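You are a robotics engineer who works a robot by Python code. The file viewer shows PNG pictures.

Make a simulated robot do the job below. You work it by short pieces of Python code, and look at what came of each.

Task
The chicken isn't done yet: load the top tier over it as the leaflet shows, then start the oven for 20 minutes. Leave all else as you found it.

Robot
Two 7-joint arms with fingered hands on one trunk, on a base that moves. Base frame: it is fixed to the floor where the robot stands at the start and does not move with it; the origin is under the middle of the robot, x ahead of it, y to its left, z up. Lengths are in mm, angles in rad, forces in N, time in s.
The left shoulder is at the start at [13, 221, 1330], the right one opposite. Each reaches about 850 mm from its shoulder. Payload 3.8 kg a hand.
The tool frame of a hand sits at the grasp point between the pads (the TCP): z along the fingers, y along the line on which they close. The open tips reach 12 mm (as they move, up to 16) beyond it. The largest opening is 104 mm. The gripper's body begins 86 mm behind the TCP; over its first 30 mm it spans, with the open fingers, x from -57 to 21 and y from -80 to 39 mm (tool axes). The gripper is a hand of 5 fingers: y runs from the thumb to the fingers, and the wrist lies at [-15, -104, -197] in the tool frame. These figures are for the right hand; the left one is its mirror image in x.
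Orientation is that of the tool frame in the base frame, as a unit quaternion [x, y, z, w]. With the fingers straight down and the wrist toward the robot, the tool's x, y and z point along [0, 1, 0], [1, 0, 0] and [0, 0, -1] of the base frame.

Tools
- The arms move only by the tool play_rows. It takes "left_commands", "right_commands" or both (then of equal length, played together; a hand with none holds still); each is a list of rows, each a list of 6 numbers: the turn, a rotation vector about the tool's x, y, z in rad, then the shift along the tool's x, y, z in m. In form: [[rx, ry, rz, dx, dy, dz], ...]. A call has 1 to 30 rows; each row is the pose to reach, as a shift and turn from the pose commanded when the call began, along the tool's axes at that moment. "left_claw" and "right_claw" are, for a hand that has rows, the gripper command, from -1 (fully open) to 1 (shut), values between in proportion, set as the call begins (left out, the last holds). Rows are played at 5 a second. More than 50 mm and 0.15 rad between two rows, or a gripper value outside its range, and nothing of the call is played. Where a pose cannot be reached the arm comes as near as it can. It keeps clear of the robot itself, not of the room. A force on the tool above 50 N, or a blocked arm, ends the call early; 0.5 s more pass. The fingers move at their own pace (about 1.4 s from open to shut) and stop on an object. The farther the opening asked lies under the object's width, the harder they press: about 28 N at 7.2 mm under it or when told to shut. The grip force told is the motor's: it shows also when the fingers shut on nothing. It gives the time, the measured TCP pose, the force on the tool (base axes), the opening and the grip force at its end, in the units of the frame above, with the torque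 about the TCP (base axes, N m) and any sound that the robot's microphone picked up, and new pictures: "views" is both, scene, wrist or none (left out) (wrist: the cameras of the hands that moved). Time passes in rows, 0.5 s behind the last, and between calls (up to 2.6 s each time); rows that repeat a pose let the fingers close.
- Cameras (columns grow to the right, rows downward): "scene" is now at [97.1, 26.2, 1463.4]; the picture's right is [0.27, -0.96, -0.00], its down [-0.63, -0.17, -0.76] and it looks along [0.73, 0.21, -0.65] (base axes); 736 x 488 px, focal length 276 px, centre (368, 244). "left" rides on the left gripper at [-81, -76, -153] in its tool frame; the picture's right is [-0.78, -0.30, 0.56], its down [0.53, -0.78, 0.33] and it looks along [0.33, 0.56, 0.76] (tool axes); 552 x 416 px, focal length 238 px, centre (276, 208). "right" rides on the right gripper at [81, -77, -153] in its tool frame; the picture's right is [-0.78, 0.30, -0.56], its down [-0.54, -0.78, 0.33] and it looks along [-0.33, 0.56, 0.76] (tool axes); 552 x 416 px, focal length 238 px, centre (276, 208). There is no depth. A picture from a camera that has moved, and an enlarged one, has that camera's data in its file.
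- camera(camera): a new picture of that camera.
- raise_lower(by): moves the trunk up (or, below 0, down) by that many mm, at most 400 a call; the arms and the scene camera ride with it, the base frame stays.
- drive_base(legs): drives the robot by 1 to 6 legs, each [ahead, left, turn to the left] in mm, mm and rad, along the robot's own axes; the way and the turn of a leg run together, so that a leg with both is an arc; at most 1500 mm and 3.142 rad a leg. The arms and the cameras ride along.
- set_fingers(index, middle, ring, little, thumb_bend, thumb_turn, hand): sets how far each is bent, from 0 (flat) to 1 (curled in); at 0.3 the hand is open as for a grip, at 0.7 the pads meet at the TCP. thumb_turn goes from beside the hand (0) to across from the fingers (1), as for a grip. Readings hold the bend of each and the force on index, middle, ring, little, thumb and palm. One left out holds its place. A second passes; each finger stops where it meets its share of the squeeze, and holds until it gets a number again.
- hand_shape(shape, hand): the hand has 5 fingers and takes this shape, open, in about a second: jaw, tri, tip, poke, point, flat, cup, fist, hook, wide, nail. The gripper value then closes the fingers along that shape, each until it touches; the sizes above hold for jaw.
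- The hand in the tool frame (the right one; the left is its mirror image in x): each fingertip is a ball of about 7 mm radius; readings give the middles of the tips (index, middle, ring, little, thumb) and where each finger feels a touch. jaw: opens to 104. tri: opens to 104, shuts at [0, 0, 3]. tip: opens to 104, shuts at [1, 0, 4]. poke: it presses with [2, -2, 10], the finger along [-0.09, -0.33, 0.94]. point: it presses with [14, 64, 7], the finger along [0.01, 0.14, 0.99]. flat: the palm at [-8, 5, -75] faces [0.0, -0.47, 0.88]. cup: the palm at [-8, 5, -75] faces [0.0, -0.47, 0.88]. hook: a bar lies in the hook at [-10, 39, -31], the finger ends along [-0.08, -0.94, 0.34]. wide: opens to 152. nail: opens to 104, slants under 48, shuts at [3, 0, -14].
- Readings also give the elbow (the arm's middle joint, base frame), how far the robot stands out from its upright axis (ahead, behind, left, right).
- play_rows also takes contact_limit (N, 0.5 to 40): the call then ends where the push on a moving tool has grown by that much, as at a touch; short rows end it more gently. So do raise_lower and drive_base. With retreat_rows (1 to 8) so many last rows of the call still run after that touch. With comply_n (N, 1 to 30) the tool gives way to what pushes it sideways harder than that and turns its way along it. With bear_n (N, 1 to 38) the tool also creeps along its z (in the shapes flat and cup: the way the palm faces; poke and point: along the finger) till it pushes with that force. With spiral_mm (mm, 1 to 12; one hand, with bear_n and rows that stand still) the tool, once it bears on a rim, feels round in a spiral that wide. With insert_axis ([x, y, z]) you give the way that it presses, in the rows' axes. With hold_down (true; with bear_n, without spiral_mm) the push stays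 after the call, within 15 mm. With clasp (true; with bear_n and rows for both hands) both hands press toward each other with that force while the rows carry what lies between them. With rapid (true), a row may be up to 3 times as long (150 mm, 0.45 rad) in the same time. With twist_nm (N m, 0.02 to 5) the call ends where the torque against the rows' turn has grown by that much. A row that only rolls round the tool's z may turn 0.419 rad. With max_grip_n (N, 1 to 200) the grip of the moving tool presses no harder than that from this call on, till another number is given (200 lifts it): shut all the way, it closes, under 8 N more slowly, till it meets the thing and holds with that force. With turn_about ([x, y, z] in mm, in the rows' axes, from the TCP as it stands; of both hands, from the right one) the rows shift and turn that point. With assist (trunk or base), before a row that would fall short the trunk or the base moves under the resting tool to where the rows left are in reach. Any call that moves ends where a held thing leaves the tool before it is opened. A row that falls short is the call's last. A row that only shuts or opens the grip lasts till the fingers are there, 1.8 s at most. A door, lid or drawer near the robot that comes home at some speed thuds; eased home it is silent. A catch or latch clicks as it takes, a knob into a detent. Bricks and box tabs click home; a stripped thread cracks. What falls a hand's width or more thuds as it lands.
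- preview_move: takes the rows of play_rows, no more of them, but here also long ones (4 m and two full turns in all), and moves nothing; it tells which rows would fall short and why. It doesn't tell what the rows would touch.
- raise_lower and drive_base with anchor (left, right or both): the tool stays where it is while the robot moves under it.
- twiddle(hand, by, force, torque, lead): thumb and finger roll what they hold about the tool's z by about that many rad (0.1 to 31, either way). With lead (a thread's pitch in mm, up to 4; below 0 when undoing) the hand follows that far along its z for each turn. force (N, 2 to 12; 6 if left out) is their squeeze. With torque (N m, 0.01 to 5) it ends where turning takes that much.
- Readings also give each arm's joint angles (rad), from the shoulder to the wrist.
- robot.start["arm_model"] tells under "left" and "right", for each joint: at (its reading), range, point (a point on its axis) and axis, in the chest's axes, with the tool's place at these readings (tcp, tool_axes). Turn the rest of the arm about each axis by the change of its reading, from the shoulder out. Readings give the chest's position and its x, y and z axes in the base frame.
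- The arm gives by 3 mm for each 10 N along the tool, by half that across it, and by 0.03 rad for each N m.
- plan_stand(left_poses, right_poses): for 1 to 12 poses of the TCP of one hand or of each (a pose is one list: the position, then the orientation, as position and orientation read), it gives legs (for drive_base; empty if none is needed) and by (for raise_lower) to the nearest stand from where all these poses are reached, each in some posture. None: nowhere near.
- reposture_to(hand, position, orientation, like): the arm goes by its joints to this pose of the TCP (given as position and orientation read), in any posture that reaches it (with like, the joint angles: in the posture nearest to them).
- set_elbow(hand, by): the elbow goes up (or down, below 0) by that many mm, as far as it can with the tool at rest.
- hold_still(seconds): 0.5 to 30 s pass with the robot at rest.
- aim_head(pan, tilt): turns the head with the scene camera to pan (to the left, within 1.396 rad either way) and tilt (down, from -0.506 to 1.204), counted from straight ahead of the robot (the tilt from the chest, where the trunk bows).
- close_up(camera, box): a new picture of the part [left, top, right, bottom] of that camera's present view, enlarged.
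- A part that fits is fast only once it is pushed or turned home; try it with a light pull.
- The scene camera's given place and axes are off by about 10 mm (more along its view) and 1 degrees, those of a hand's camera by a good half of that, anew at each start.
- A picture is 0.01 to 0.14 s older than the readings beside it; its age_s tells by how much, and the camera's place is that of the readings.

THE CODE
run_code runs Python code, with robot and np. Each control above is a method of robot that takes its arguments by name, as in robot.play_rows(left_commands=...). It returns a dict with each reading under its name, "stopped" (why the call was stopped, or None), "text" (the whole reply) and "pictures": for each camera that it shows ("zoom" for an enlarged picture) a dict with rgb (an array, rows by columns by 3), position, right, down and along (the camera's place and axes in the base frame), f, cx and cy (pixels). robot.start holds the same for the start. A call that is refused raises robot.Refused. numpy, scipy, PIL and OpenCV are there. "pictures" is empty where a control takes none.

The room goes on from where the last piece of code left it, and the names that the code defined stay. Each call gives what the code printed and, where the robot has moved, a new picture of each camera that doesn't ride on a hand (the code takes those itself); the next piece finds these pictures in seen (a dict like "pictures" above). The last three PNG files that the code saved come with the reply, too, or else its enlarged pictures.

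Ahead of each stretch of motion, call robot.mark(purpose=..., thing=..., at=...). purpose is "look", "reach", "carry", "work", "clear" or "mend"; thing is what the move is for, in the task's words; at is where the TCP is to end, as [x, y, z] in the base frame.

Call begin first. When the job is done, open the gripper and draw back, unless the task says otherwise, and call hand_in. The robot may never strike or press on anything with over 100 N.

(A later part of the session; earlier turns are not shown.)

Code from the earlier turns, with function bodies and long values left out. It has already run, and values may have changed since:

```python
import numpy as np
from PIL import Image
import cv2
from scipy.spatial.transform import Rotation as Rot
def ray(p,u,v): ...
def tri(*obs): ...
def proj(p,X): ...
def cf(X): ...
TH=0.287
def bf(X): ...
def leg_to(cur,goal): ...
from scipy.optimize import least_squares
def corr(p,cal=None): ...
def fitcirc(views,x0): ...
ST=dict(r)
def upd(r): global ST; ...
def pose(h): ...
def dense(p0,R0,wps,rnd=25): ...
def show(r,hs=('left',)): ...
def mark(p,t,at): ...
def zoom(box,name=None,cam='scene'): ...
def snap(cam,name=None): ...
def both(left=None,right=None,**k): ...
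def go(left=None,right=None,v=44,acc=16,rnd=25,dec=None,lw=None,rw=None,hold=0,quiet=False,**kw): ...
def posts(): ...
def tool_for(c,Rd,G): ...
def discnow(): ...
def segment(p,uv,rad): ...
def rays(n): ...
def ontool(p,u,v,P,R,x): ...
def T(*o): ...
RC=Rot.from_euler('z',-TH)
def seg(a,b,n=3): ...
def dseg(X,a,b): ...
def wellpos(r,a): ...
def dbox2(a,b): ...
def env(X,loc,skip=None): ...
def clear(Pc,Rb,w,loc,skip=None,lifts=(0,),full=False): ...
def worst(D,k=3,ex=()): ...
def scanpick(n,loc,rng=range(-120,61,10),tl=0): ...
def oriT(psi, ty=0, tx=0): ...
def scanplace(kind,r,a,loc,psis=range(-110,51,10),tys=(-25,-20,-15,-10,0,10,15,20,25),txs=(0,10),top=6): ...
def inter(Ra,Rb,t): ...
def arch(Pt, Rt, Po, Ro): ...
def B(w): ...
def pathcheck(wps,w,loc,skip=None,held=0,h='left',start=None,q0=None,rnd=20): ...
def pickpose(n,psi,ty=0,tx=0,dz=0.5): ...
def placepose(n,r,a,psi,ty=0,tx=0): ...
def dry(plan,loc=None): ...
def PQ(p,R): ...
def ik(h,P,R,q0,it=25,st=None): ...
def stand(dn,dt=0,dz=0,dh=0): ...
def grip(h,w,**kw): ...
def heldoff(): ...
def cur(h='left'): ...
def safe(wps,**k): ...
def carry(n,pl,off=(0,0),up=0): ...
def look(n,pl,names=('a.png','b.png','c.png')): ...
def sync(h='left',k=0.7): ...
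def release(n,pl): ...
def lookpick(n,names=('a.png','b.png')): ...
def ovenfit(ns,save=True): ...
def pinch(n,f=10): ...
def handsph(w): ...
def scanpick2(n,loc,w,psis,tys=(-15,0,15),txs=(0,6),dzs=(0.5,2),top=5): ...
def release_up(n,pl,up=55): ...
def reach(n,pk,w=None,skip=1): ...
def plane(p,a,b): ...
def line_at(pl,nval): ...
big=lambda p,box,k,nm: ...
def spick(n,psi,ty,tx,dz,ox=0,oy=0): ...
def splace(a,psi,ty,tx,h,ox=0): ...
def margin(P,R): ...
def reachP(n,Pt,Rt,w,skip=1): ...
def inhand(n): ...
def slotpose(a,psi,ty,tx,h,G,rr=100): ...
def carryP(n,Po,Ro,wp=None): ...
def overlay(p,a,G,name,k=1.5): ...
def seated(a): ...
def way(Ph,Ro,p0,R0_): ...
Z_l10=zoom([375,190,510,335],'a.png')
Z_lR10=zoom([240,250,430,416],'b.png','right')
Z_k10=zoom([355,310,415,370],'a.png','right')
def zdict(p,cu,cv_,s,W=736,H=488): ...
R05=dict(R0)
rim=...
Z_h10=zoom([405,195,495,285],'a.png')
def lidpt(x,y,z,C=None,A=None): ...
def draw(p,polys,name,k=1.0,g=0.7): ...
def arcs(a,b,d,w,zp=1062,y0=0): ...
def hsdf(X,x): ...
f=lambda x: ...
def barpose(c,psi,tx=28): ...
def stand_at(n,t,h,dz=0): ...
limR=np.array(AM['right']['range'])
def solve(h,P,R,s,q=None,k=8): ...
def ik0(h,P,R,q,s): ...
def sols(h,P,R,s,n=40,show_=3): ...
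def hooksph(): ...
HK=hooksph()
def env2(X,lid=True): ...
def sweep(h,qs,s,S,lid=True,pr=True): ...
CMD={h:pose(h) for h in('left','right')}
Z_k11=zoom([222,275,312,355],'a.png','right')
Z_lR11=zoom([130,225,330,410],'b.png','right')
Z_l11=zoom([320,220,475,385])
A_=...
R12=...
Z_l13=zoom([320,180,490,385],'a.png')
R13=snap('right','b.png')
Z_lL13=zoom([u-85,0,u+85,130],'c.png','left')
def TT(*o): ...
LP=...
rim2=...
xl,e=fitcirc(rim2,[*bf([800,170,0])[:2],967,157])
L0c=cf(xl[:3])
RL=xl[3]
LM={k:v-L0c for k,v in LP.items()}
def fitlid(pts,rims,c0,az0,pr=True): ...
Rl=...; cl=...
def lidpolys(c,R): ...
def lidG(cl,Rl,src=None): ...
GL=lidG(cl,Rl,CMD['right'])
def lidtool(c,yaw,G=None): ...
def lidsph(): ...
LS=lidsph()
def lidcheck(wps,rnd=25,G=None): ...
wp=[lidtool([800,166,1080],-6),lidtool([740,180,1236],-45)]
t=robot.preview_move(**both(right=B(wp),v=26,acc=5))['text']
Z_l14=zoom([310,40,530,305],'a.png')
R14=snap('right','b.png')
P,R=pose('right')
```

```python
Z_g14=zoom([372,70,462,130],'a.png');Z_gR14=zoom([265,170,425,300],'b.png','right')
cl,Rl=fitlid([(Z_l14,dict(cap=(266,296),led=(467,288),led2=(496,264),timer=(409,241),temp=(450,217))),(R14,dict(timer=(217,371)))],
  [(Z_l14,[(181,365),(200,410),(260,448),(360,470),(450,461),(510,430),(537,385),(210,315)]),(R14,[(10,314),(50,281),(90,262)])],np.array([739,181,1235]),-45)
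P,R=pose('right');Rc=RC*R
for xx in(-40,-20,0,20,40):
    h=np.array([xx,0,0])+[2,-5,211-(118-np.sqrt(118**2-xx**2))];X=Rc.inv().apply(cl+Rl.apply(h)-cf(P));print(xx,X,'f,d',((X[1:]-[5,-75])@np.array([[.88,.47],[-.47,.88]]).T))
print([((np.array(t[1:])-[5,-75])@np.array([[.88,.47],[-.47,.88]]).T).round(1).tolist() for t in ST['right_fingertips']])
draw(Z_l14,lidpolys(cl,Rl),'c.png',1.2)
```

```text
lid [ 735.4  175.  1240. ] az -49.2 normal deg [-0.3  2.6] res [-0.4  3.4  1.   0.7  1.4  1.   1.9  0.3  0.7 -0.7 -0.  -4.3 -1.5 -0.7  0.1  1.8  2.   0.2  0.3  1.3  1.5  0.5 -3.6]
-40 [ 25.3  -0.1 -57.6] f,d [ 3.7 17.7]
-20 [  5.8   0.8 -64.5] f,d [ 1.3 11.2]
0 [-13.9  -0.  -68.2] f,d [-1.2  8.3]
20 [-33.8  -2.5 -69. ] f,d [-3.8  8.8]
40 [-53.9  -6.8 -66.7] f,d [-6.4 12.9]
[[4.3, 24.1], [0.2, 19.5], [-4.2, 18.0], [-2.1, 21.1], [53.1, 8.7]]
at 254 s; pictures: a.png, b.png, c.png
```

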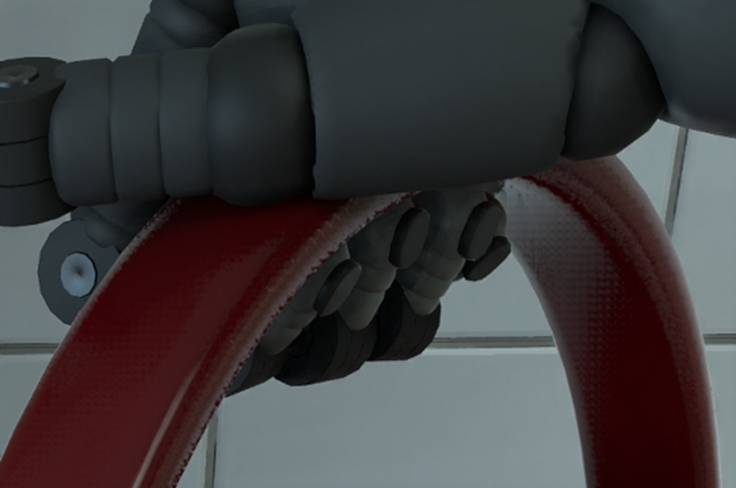

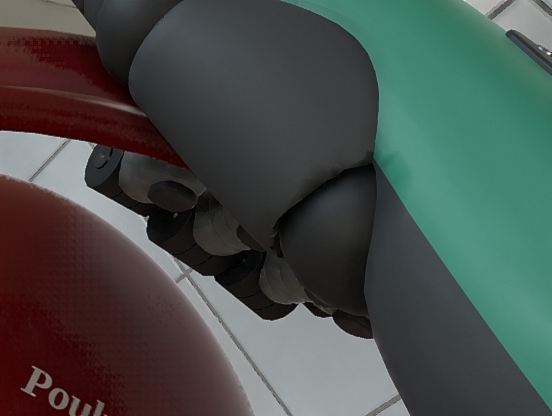

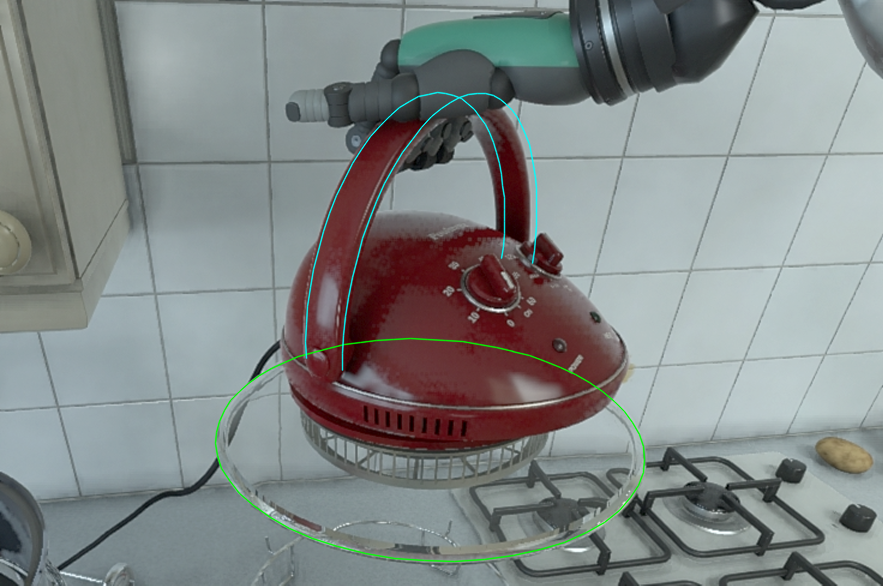

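```python
GL=lidG(cl,Rl)
g=bf([170,660,0]);leg=leg_to(ST['robot x, y, heading'],[g[0],g[1],TH]);print(leg)
mark('carry','oven lid onto the oven',bf(lidtool([670,613,1175],-90)[0]))
r=upd(robot.drive_base(legs=[leg]));show(r,('left','right'));print(r['right_fingertips'],cf(np.r_[r['robot x, y, heading'][:2],0]))
CMD={h:pose(h) for h in('left','right')}
S15=r['pictures']['scene'];S15['cam']='scene';R15=snap('right','a.png');L15=snap('left','b.png')
P,R=pose('right');print(cf(P)+(RC*R).apply(GL[0]))
```

```text
[0.07845009718103746, 335.26180337634815, -0.26100000000000007]
t 257.0 stopped: None
left cf [ 513.8  968.7 1214.7] psi -55.0 tilt 14.9 F [0.2, -0.2, -0.3] T [-0.01, -0.02, 0.01] w 27.3 ff [0.1, 0.0, 0.1, 0.0, 0.1, 0.0] elb [ 121.4 1167.2 1302.9] q [1.972, 1.913, -1.749, 2.192, 2.157, -1.093, -0.747]
right cf [ 652.   415.2 1391.7] psi 32.7 tilt 27.5 F [-0.4, 0.0, -22.6] T [0.92, -0.12, -0.08] w 0.6 ff [10.2, 8.0, 8.1, 3.4, 6.7, 0.0] elb [ 272.2  160.6 1332. ] q [1.29, 1.333, -0.679, 1.96, 1.698, -1.037, 0.08]
  > right_touch: [[8.7, -2.5, -57.2], [-8.7, -1.3, -62.6], [-26.7, -6.6, -66.9], [-44.0, -5.9, -64.2], [25.8, 1.2, -63.9]]
[[7.0, -4.4, -52.8], [-10.4, -4.0, -59.3], [-27.0, -8.6, -64.1], [-43.6, -7.0, -61.0], [50.2, 47.8, -42.2]] [173.6 658.5   0. ]
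[ 636.5  379.3 1240.9]
at 257 s; pictures: scene, a.png, b.png
```

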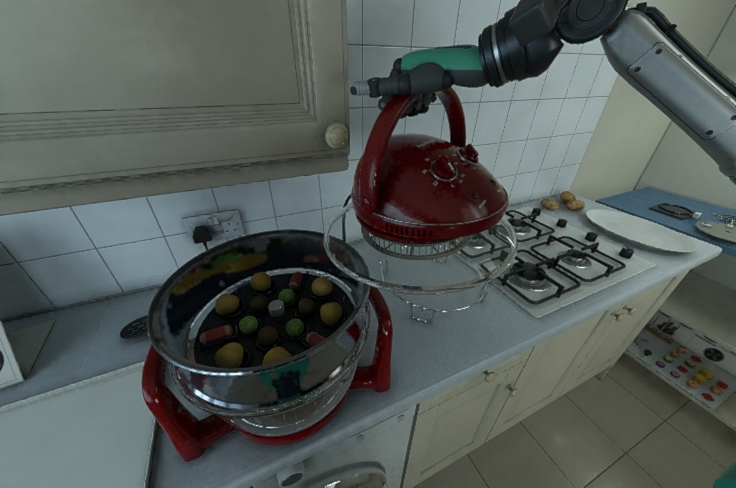

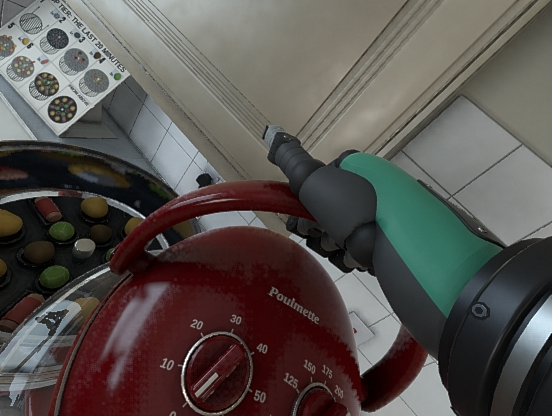

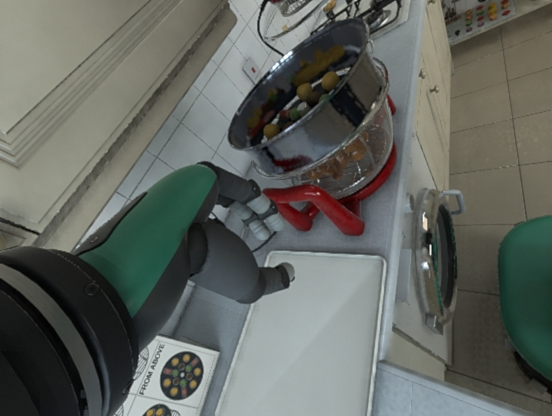

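```python
Z_l15=zoom([310,60,535,305],'a.png');Z_o15=zoom([140,215,390,400],'b.png');Z_oL15=zoom([215,0,395,190],'c.png','left')
```

```text
at 257 s; pictures: a.png, b.png, c.png
```

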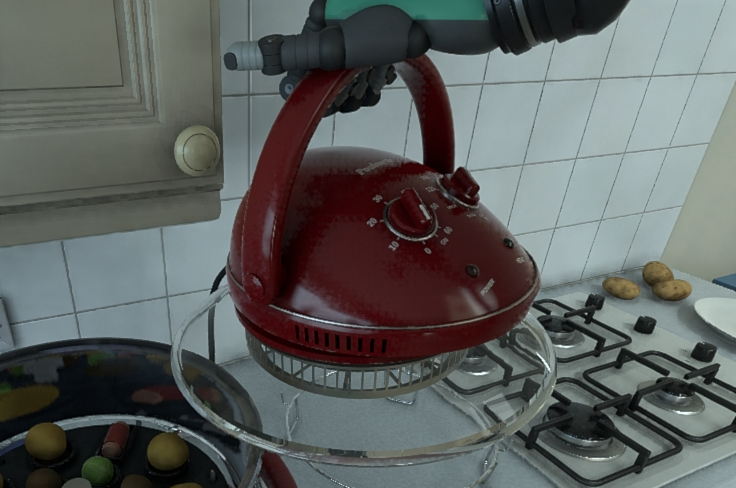

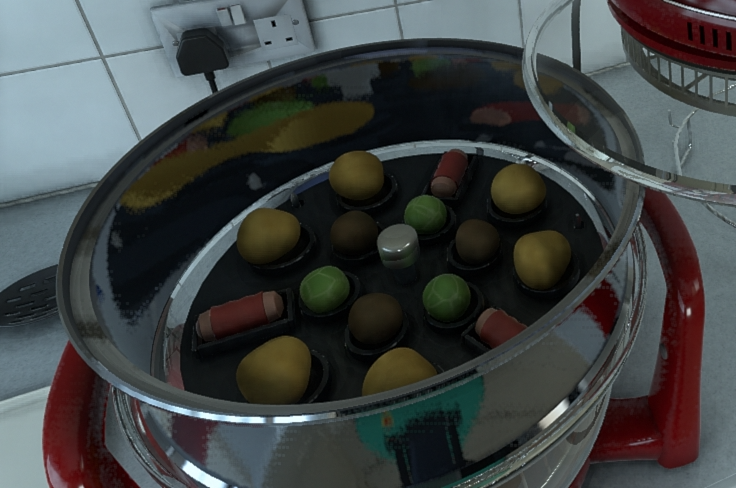

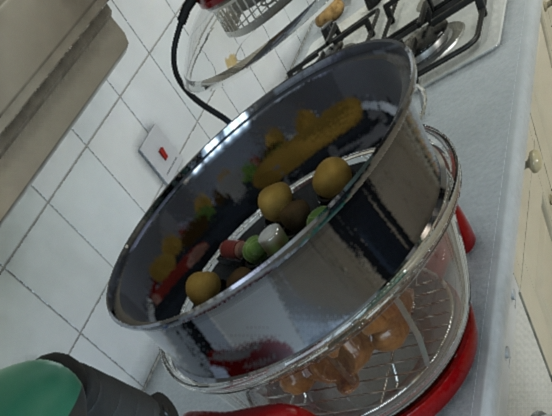

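```python
top2=[(Z_o15,[(56,280),(75,215),(130,150),(230,85),(330,50),(450,38),(540,53),(610,100),(645,180),(625,250),(560,320),(470,375),(370,404),(250,419),(150,405),(80,355)]),
      (Z_oL15,[(106,300),(125,243),(180,170),(250,105),(330,55),(385,39),(412,55),(417,80),(125,326)])]
xr,e=fitcirc(top2,[*bf([670,613,0])[:2],1180,165]);print(cf(xr[:3]),xr[3],e)
cl,Rl=fitlid([(Z_l15,dict(cap=(256,281),led=(473,271),led2=(509,244),timer=(410,220),temp=(458,189))),(R15,dict(timer=(216,374)))],
  [(Z_l15,[(171,355),(190,403),(260,446),(360,467),(460,455),(530,418),(557,365),(205,298)]),(Z_oL15,[(186,80),(195,90),(240,74),(290,33),(190,45)])],np.array([636,379,1241]),-64)
GL=lidG(cl,Rl);P,R=pose('right');Rc=RC*R
for xx in(-20,0,20):
    h=np.array([xx,0,0])+[2,-5,211-(118-np.sqrt(118**2-xx**2))];X=Rc.inv().apply(cl+Rl.apply(h)-cf(P));print(xx,X,'f,d',((X[1:]-[5,-75])@np.array([[.88,.47],[-.47,.88]]).T))
print([((np.array(t[1:])-[5,-75])@np.array([[.88,.47],[-.47,.88]]).T).round(1).tolist() for t in ST['right_fingertips']])
draw(Z_l15,lidpolys(cl,Rl),'a.png',1.2);draw(Z_oL15,lidpolys(cl,Rl),'b.png',1.2)
wp=[lidtool([640,480,1236],-82),lidtool([660,600,1228],-92),lidtool([668,613,1205],-92)]
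lidcheck(wp,18);print(robot.preview_move(**both(right=B(wp),v=20,acc=5,dec=3,rnd=18))['text'][:100])
```

```text
[ 670.   615.  1182.3] 163.10150190900993 [-0.7 -0.6 -1.5 -0.9  0.3 -0.1 -0.2 -4.6 -0.5  1.7  1.   1.1 -1.4  0.   1.6  0.3  0.2  1.7  1.8  0.9 -2.9 -1.6 -1.2  2.9  0.3]
lid [ 636.1  368.7 1242.5] az -66.7 normal deg [-0.4  4.9] res [-1.3  3.9  1.5  0.4  1.8 -0.5  2.1  0.1  1.7  0.5 -0.5 -6.4 -0.6  0.3  0.   1.6  1.1  0.1  0.1  0.1 -4.9 -0.8  1.1 -1.4  1.8]
-20 [  5.5  -1.5 -66.1] f,d [-1.5 10.9]
0 [-14.   -2.8 -71. ] f,d [-5.   7.2]
20 [-33.7  -5.8 -73. ] f,d [-8.5  6.8]
[[2.2, 24.0], [-0.5, 18.0], [-6.8, 16.0], [-4.0, 18.0], [53.1, 8.7]]
cup 11.1 ck 15.4 ring 17.0 top 230.0 wall 294.1 mg 0.38 [1.51, 0.6, -1.08, 2.01, 0.66, -1.46, 1.15]
every row is in reach
right fingertips at the last pose, as now bent (base frame): [[461.0, 796.0, 1
at 257 s; pictures: scene, a.png, b.png
```

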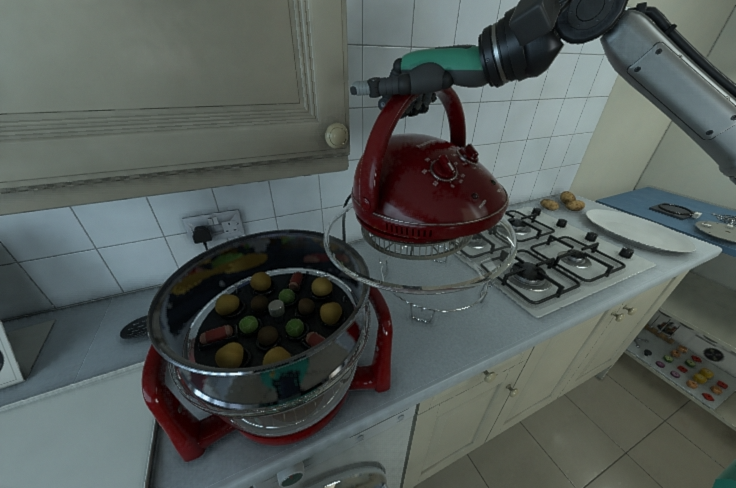

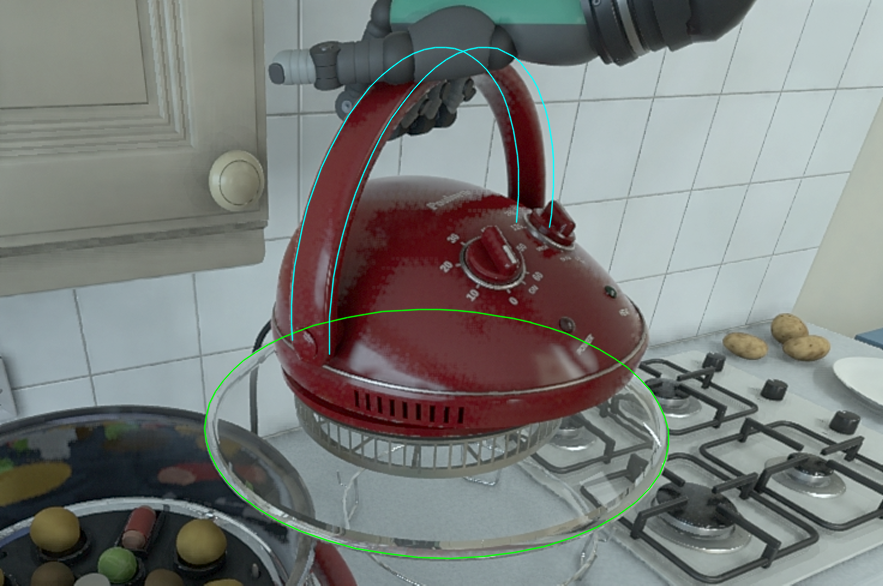

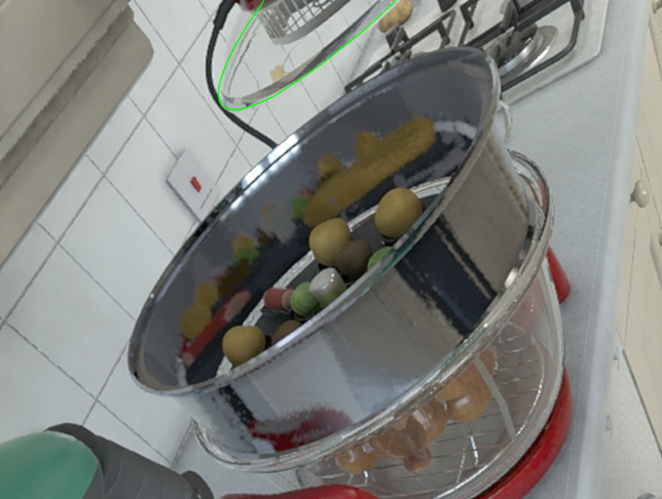

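```python
wp=[lidtool([628,480,1238],-82),lidtool([648,596,1230],-91),lidtool([667,614,1209],-91)]
D=lidcheck(wp,18)
if min(D['cup'],D['ck'],D['ring'])>10:
    mark('carry','oven lid onto the oven',bf(lidtool([670,615,1176],-91)[0]))
    r=go(right=B(wp),v=20,acc=5,dec=3,rnd=18);print(r['right_fingertips'])
    Z_l16=zoom([130,110,410,400],'a.png');R16=snap('right','b.png');Z_oL16=zoom([195,0,395,190],'c.png','left')
```

```text
cup 16.6 ring 21.0 ck 21.3 top 234.0 wall 295.0 mg 0.34 [1.52, 0.6, -1.07, 2.01, 0.67, -1.45, 1.13]
right err [-1.4 -0.3 -0.5] ang 0.005
t 261.7 stopped: None
right cf [ 694.8  637.4 1361. ] psi 6.4 tilt 30.4 F [-1.0, 0.2, -21.9] T [0.74, -0.56, -0.06] w 0.0 ff [10.6, 8.3, 7.7, 2.9, 5.6, 2.2] elb [ 440.2  294.9 1329.7] q [1.506, 0.604, -1.063, 2.014, 0.665, -1.456, 1.127]
  > right_touch: [[8.7, -1.2, -57.0], [-8.7, -4.2, -66.4], [-25.9, -8.7, -71.3], [-44.5, -8.1, -69.5], [25.3, 1.0, -64.3]]
[[7.0, -4.1, -54.0], [-9.6, -5.5, -61.6], [-26.6, -10.5, -66.8], [-43.7, -9.9, -65.4], [50.2, 47.8, -42.2]]
at 262 s; pictures: scene, a.png, b.png, c.png
```

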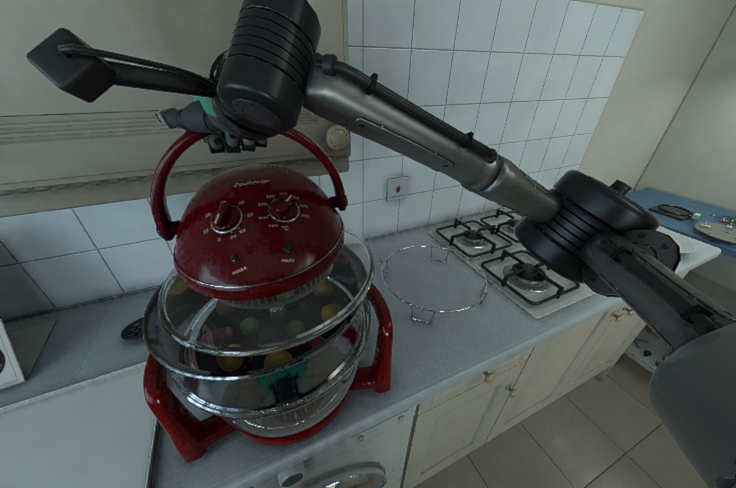

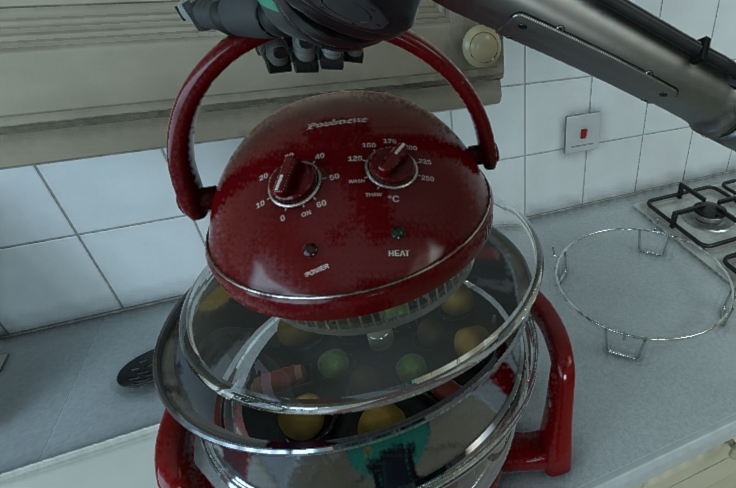

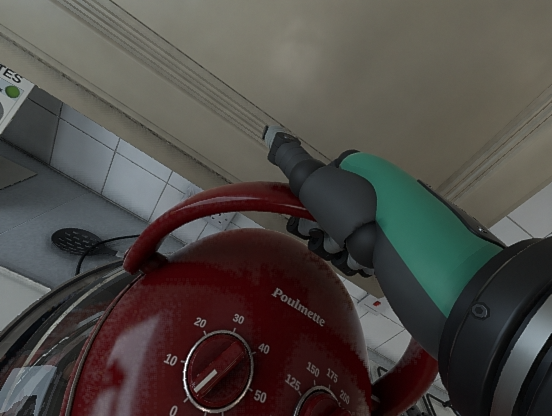

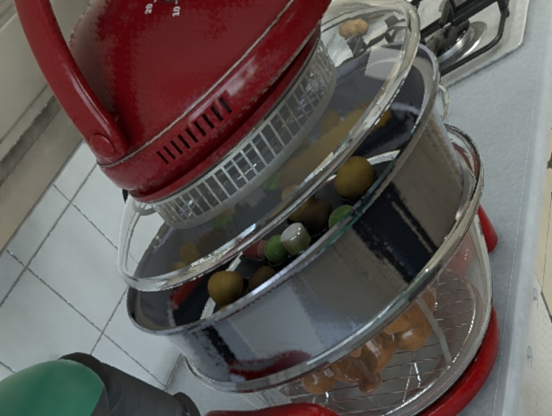

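```python
cl,Rl=fitlid([(Z_l16,dict(led=(311,251),led2=(397,234),timer=(294,186),temp=(391,169))),(R16,dict(timer=(217,374))),(Z_oL16,dict(cap=(102,146)))],
  [(Z_l16,[(182,325),(195,370),(240,402),(320,415),(420,392),(500,340),(540,280),(535,235),(505,205),(197,280)]),(Z_oL16,[(118,262),(128,287),(150,292),(220,265),(300,205),(380,120),(418,45),(412,8),(127,205)])],np.array([667,614,1209]),-91)
ringp=[([np.array([670+163*np.cos(t),615+163*np.sin(t),1182.3]) for t in np.linspace(0,6.29,60)],(255,255,0))]
draw(Z_l16,lidpolys(cl,Rl)+ringp,'a.png',1.3);draw(Z_oL16,lidpolys(cl,Rl)+ringp,'b.png',1.5)
zoom([215,40,330,130],'c.png','left');
```

```text
lid [ 670.2  604.6 1209. ] az -95.1 normal deg [-2.   1.9] res [ 0.3  1.4  1.9  1.7 -0.3  0.3 -0.2 -0.3 -0.5 -3.8  1.7  0.9 -2.4 -1.1  0.1  1.7  0.9 -1.1  0.  -0.8 -2.9 -1.7 -0.5  0.8  1.4  0.7 -0.1  0.5 -0.6  0.4  9.4]
at 262 s; pictures: a.png, b.png, c.png
```

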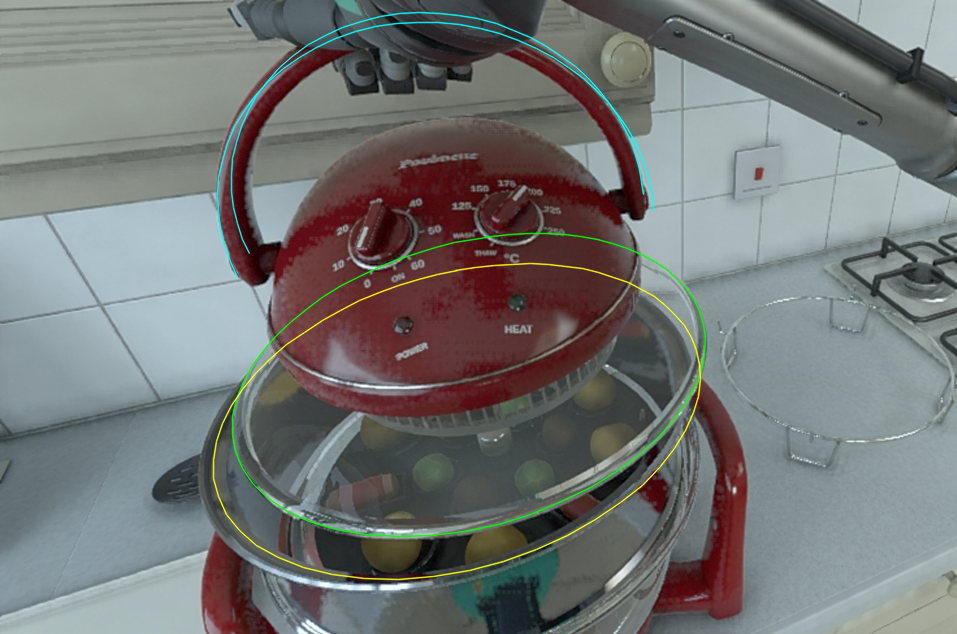

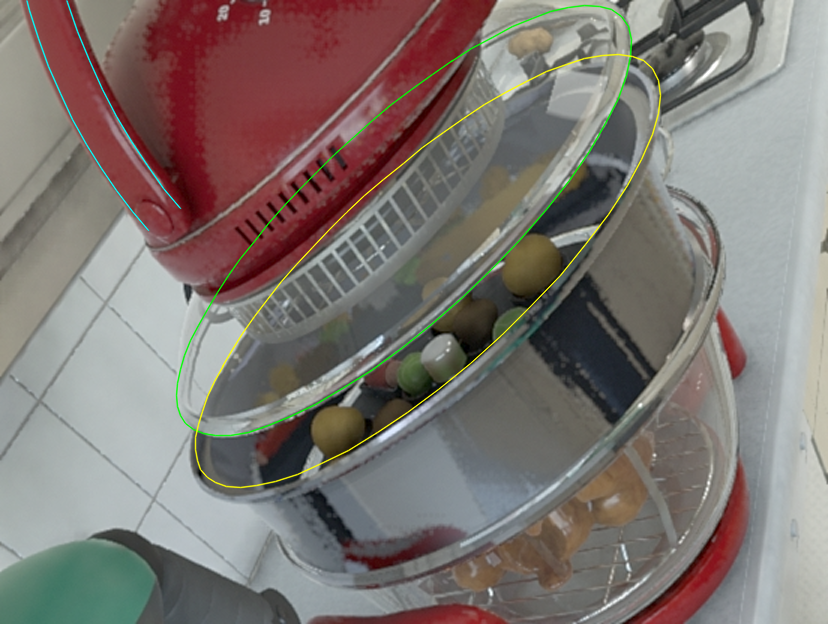

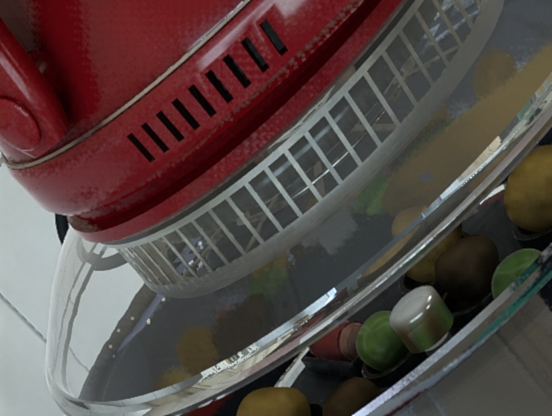

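```python
S16=snap('scene');L16=snap('left')
print(S15['position'],S16['position'],np.round(S15['along'],4).tolist(),np.round(S16['along'],4).tolist())
def shift(a,b,box):
    g=lambda p:cv2.cvtColor(p['rgb'],cv2.COLOR_RGB2GRAY)[box[1]:box[3],box[0]:box[2]].astype(np.float32)
    return np.round(cv2.phaseCorrelate(g(a),g(b),cv2.createHanningWindow((box[2]-box[0],box[3]-box[1]),cv2.CV_32F))[0],2).tolist()
for nm,box,X in(('leaf',(0,320,70,400),[876,1121,923]),('lfoot',(140,400,220,470),[603,793,910]),('rfoot',(350,340,410,400),[600,440,910]),('stand',(400,290,470,335),[700,200,910]),('ring',(140,320,200,390),[670,778,1182])):
    print(nm,shift(S15,S16,box),proj(corr(S16),bf(X))-proj(corr(S15),bf(X)))
draw(Z_o15,ringp,'a.png',1.2);Z_o16=zoom([140,215,390,400]);draw(Z_o16,ringp,'b.png',1.2);draw(Z_oL15,ringp,'c.png',1.2)
```

```text
[  86.4  668.6 1482.7] [  86.5  668.5 1485.2] [0.8394, -0.1171, -0.5307] [0.8396, -0.1171, -0.5304]
leaf [0.75, 0.79] [0.6 0.9]
lfoot [0.38, 0.98] [0.3 0.9]
rfoot [-0.23, 0.68] [-0.1  0.9]
stand [-2.53, 0.4] [-0.2  0.8]
ring [-5.41, 4.78] [0.6 1.5]
at 262 s; pictures: a.png, b.png, c.png
```

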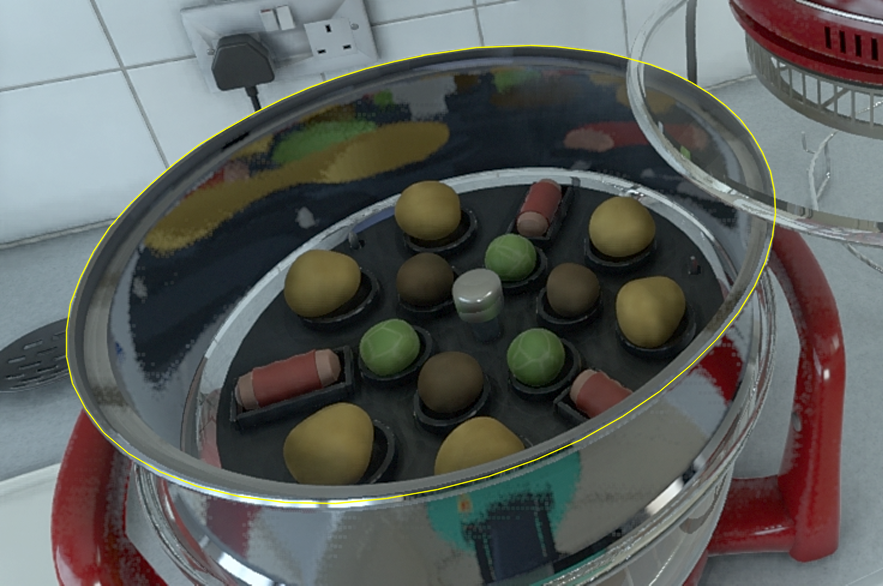

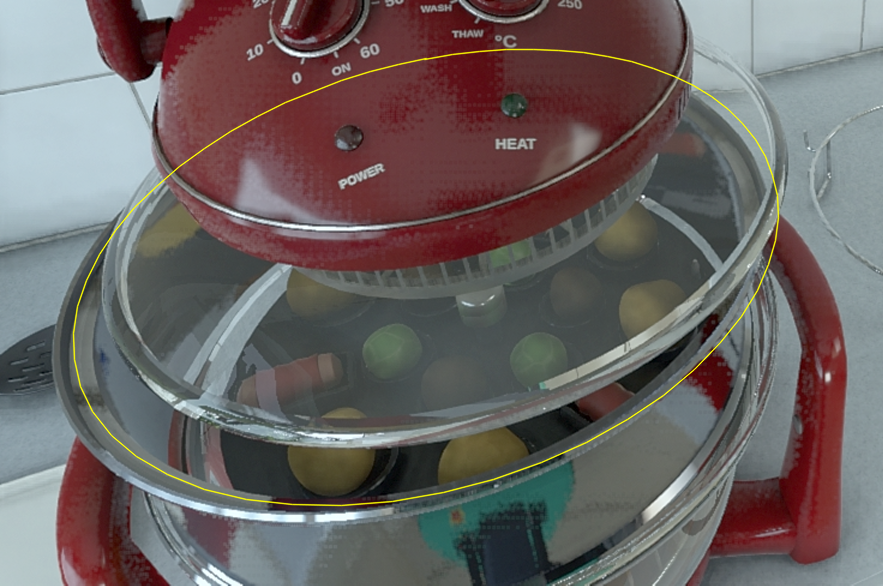

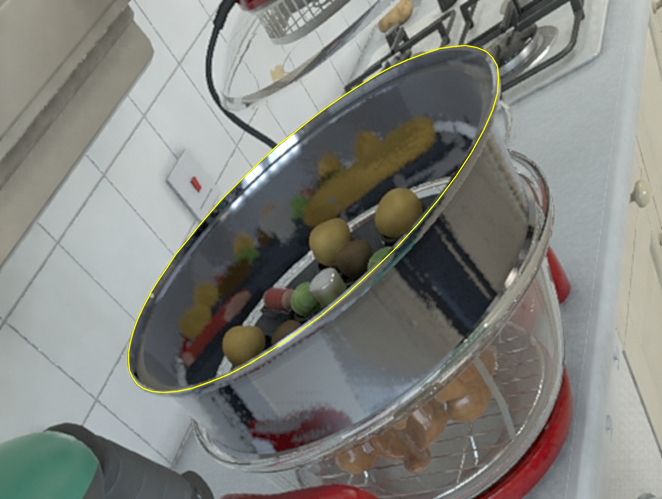

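```python
Z_a=zoom([140,290,400,460],'a.png');Z_b=zoom([205,20,405,240],'b.png','left');Z_c=zoom([0,200,160,416],'c.png','right')
```

```text
at 262 s; pictures: a.png, b.png, c.png
```

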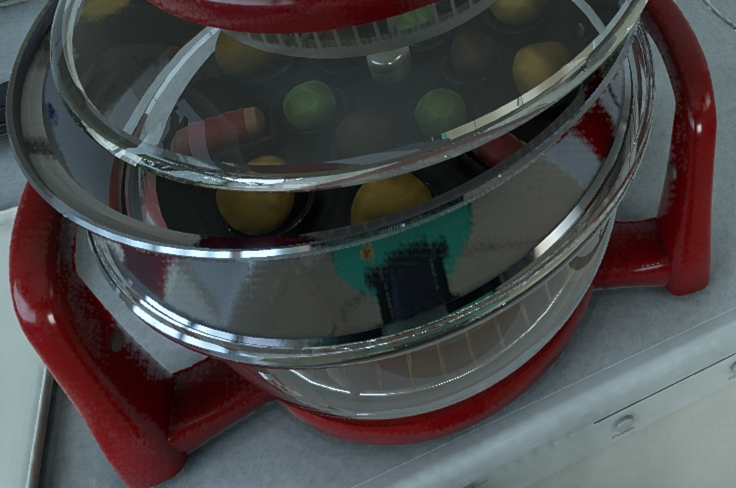

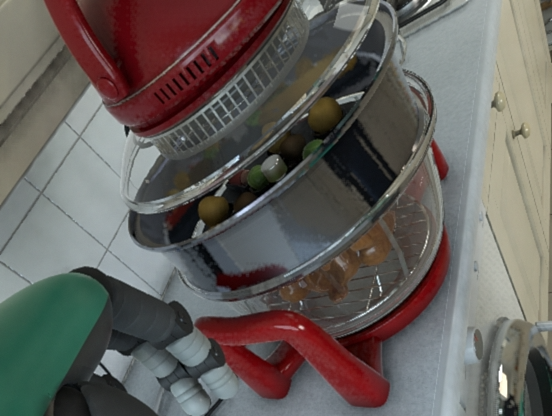

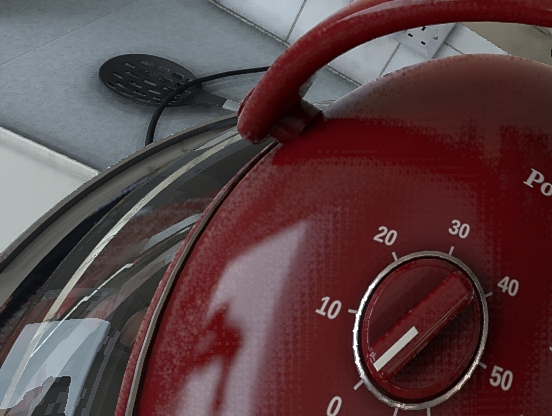

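```python
def gam(p,name,k=1.0,g=0.65):
    im=np.clip(255*(p['rgb']/255.)**g,0,255).astype(np.uint8);Image.fromarray(cv2.resize(im,None,fx=k,fy=k,interpolation=cv2.INTER_CUBIC)).save(name)
Z_r=zoom([300,225,400,345]);gam(Z_r,'a.png',1.5)
Z_fr=zoom([320,5,410,125],None,'left');gam(Z_fr,'b.png',1.5)
Z_re=zoom([215,85,305,195],None,'left');gam(Z_re,'c.png',1.5)
```

```text
at 262 s; pictures: a.png, b.png, c.png
```

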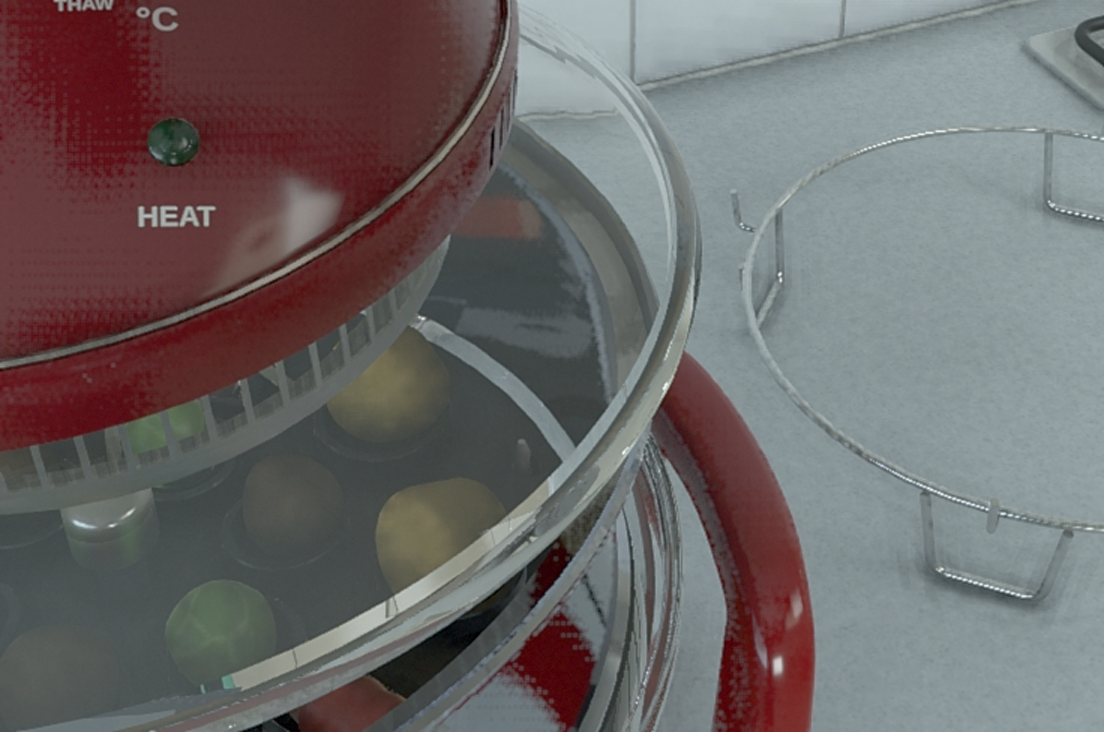

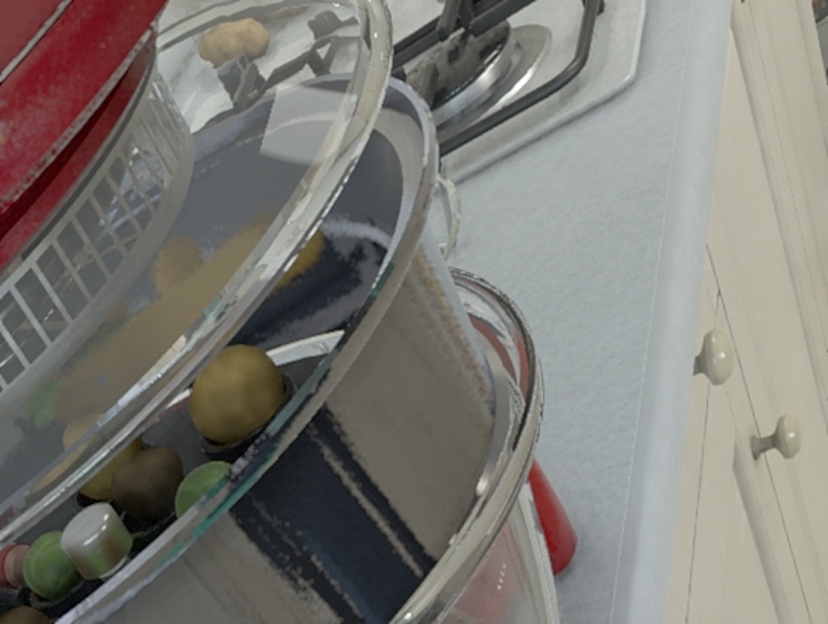

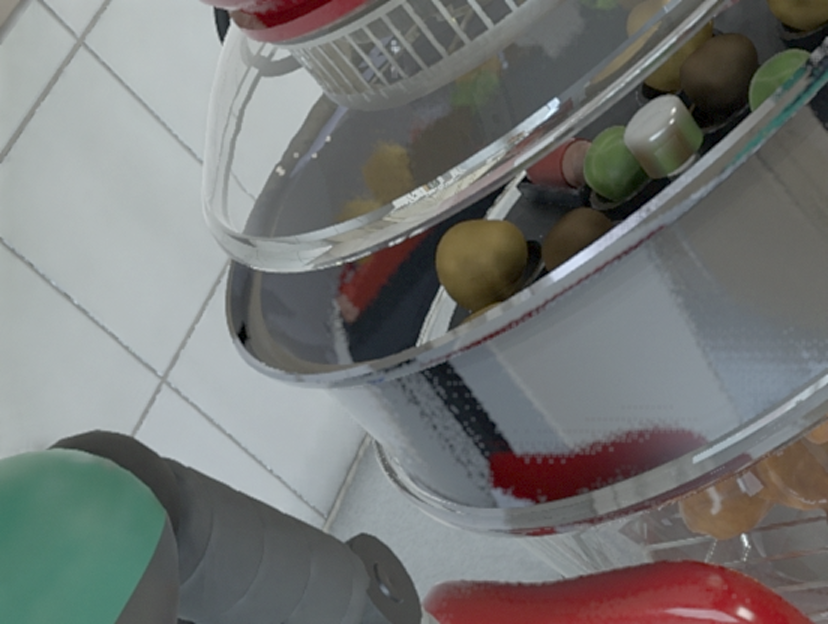

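```python
def fitring(rims,c0,Rr=163.1,pr=True):
    rr=[(RC.apply(a),RC.apply(b)) for p,k,l in rims for a,b in [ray(corr(p),u/k,v/k) for u,v in l]]
    def f(x):
        nz=Rot.from_rotvec([x[3],x[4],0]).apply([0,0,1]);o=[]
        for a,b in rr:
            X=a+b*((x[:3]-a)@nz)/(b@nz);rad=(X-x[:3]);e=np.linalg.norm(rad)-Rr;tg=np.cross(nz,rad/np.linalg.norm(rad));m=np.cross(b,tg);m/=np.linalg.norm(m)
            o.append(e*abs(m@rad/np.linalg.norm(rad)))
        return np.array(o)
    s=least_squares(f,[*c0,0,0],loss='soft_l1');x=s.x;R=Rot.from_rotvec([x[3],x[4],0])
    if pr: print('ring',x[:3],'normal deg',np.degrees(R.apply([0,0,1])[:2]),s.fun)
    return x[:3],R
fitring([(p,1,l) for p,l in top2],[670,615,1182])
cr,Rr=fitring([(Z_r,1.5,[(520,120),(580,170),(630,240),(660,310),(615,520),(540,620),(430,725)]),(Z_fr,1.5,[(250,112),(330,77),(400,78),(432,120),(438,165),(410,270),(340,380)]),
 (Z_re,1.5,[(322,98),(265,190),(228,290),(232,340),(270,376),(340,388),(500,335)]),(Z_o16,1.2,[(53,350),(65,290),(100,235),(65,420),(120,478),(200,510),(320,520),(450,503),(600,445)])],[670,620,1182])
def circ(c,R,r,dz=0,col=(255,255,0)): return ([c+R.apply([r*np.cos(t),r*np.sin(t),dz]) for t in np.linspace(0,6.29,80)],col)
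draw(Z_a,[circ(cr,Rr,163)],'a.png',1.3);draw(Z_b,[circ(cr,Rr,163)],'b.png',1.6)
Image.fromarray(L15['rgb']).crop((205,20,405,240)).resize((800,880),Image.BICUBIC).save('x.png');Image.fromarray(L16['rgb']).crop((205,20,405,240)).resize((800,880),Image.BICUBIC).save('y.png')
im=Image.new('RGB',(1600,880));im.paste(Image.open('x.png'),(0,0));im.paste(Image.open('y.png'),(800,0));Image.open('a.png').save('a.png');Image.open('b.png').save('b.png');im.save('c.png')
```

```text
ring [ 670.2  615.2 1181.3] normal deg [-0.4  0.1] [-0.3  0.1 -0.5 -0.4 -0.  -0.2 -0.1 -3.5 -0.3  1.2  0.1 -0.1 -2.2 -1.   0.8  0.1  0.2  0.4  0.3  0.6 -0.1  0.3 -1.   1.4 -0.3]
ring [ 669.3  623.2 1179.7] normal deg [-0.7  0.7] [ 1.3  0.9  0.7  2.6  1.2  0.2  0.4 -2.3  1.   1.3 -1.3 -1.2  0.6  0.6 -2.2 -1.   1.3  1.7 -0.   1.1  1.5  0.3  1.6  1.2  0.7  0.1 -0.8 -1.3 -0.1  1.9]
at 262 s; pictures: a.png, b.png, c.png
```

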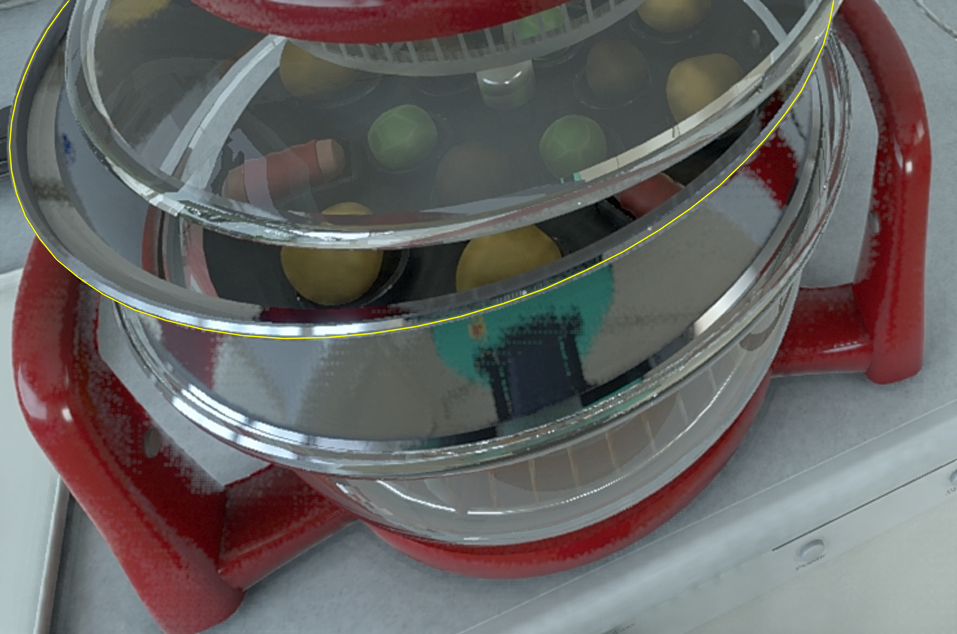

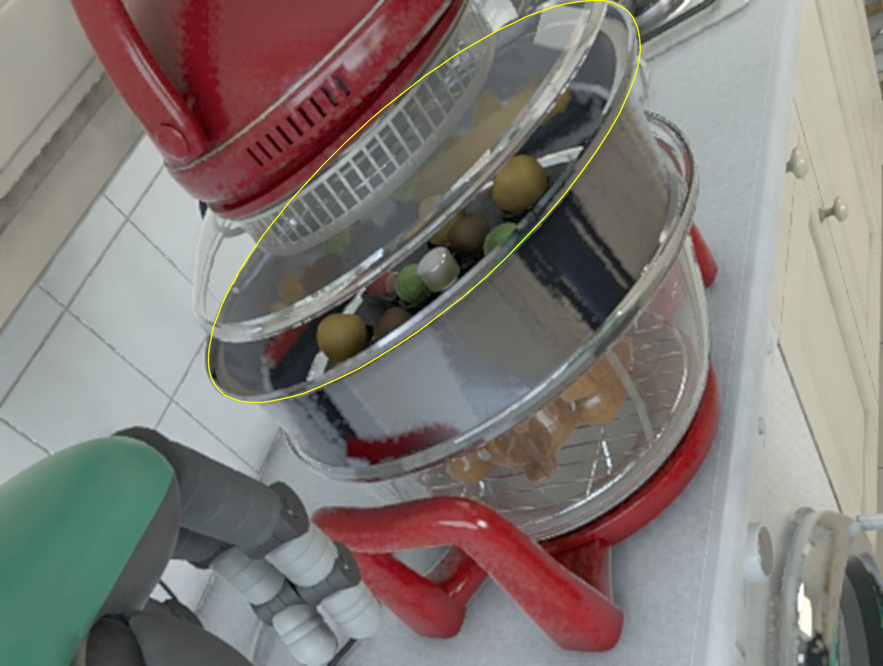

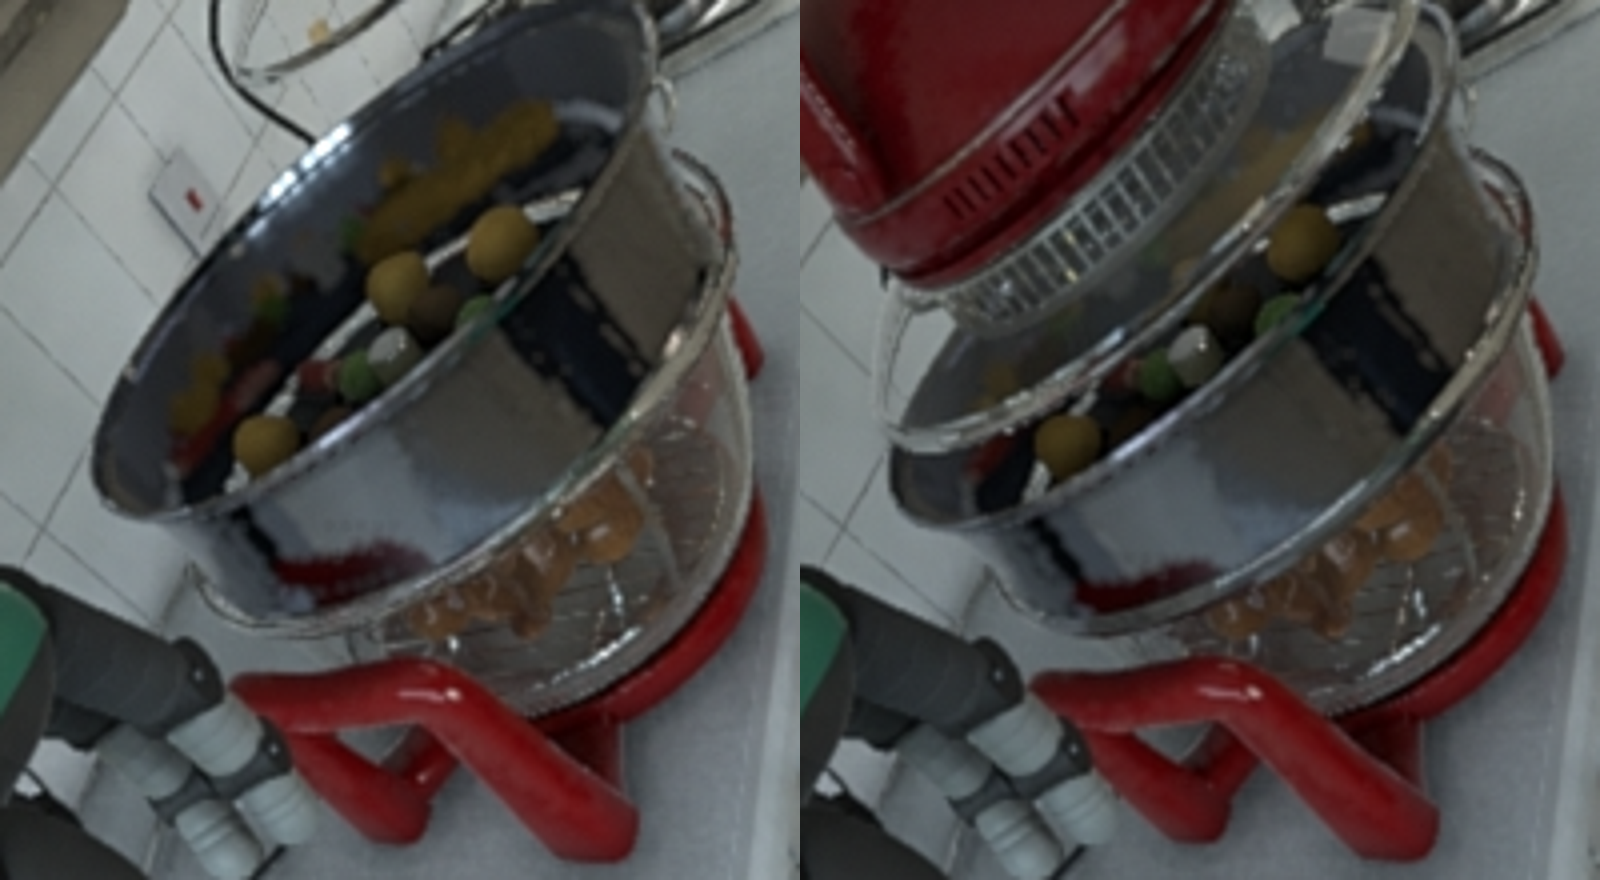

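```python
Z_cd=zoom([240,70,290,125],None,'left');gam(Z_cd,'a.png',1.5,0.9)
cs=[circ(cr,Rr,163),circ(cl,Rl,157,col=(0,255,0))]
for az in(10,0,-10,-20,-30,-40):
    u=np.array([np.cos(np.radians(az)),np.sin(np.radians(az)),0]);cs.append(([cl+Rl.apply(Rot.from_euler('z',-np.radians(-95.1)).apply(157*u)),cr+163*u],(255,0,255)))
draw(Z_cd,cs,'b.png',1.5,0.9)
print(cl+Rl.apply(LM['cord']))
Z_cs=zoom([290,240,380,330]);gam(Z_cs,'c.png',1.5,0.5)
```

```text
[ 775.4  607.  1268.9]
at 262 s; pictures: a.png, b.png, c.png
```

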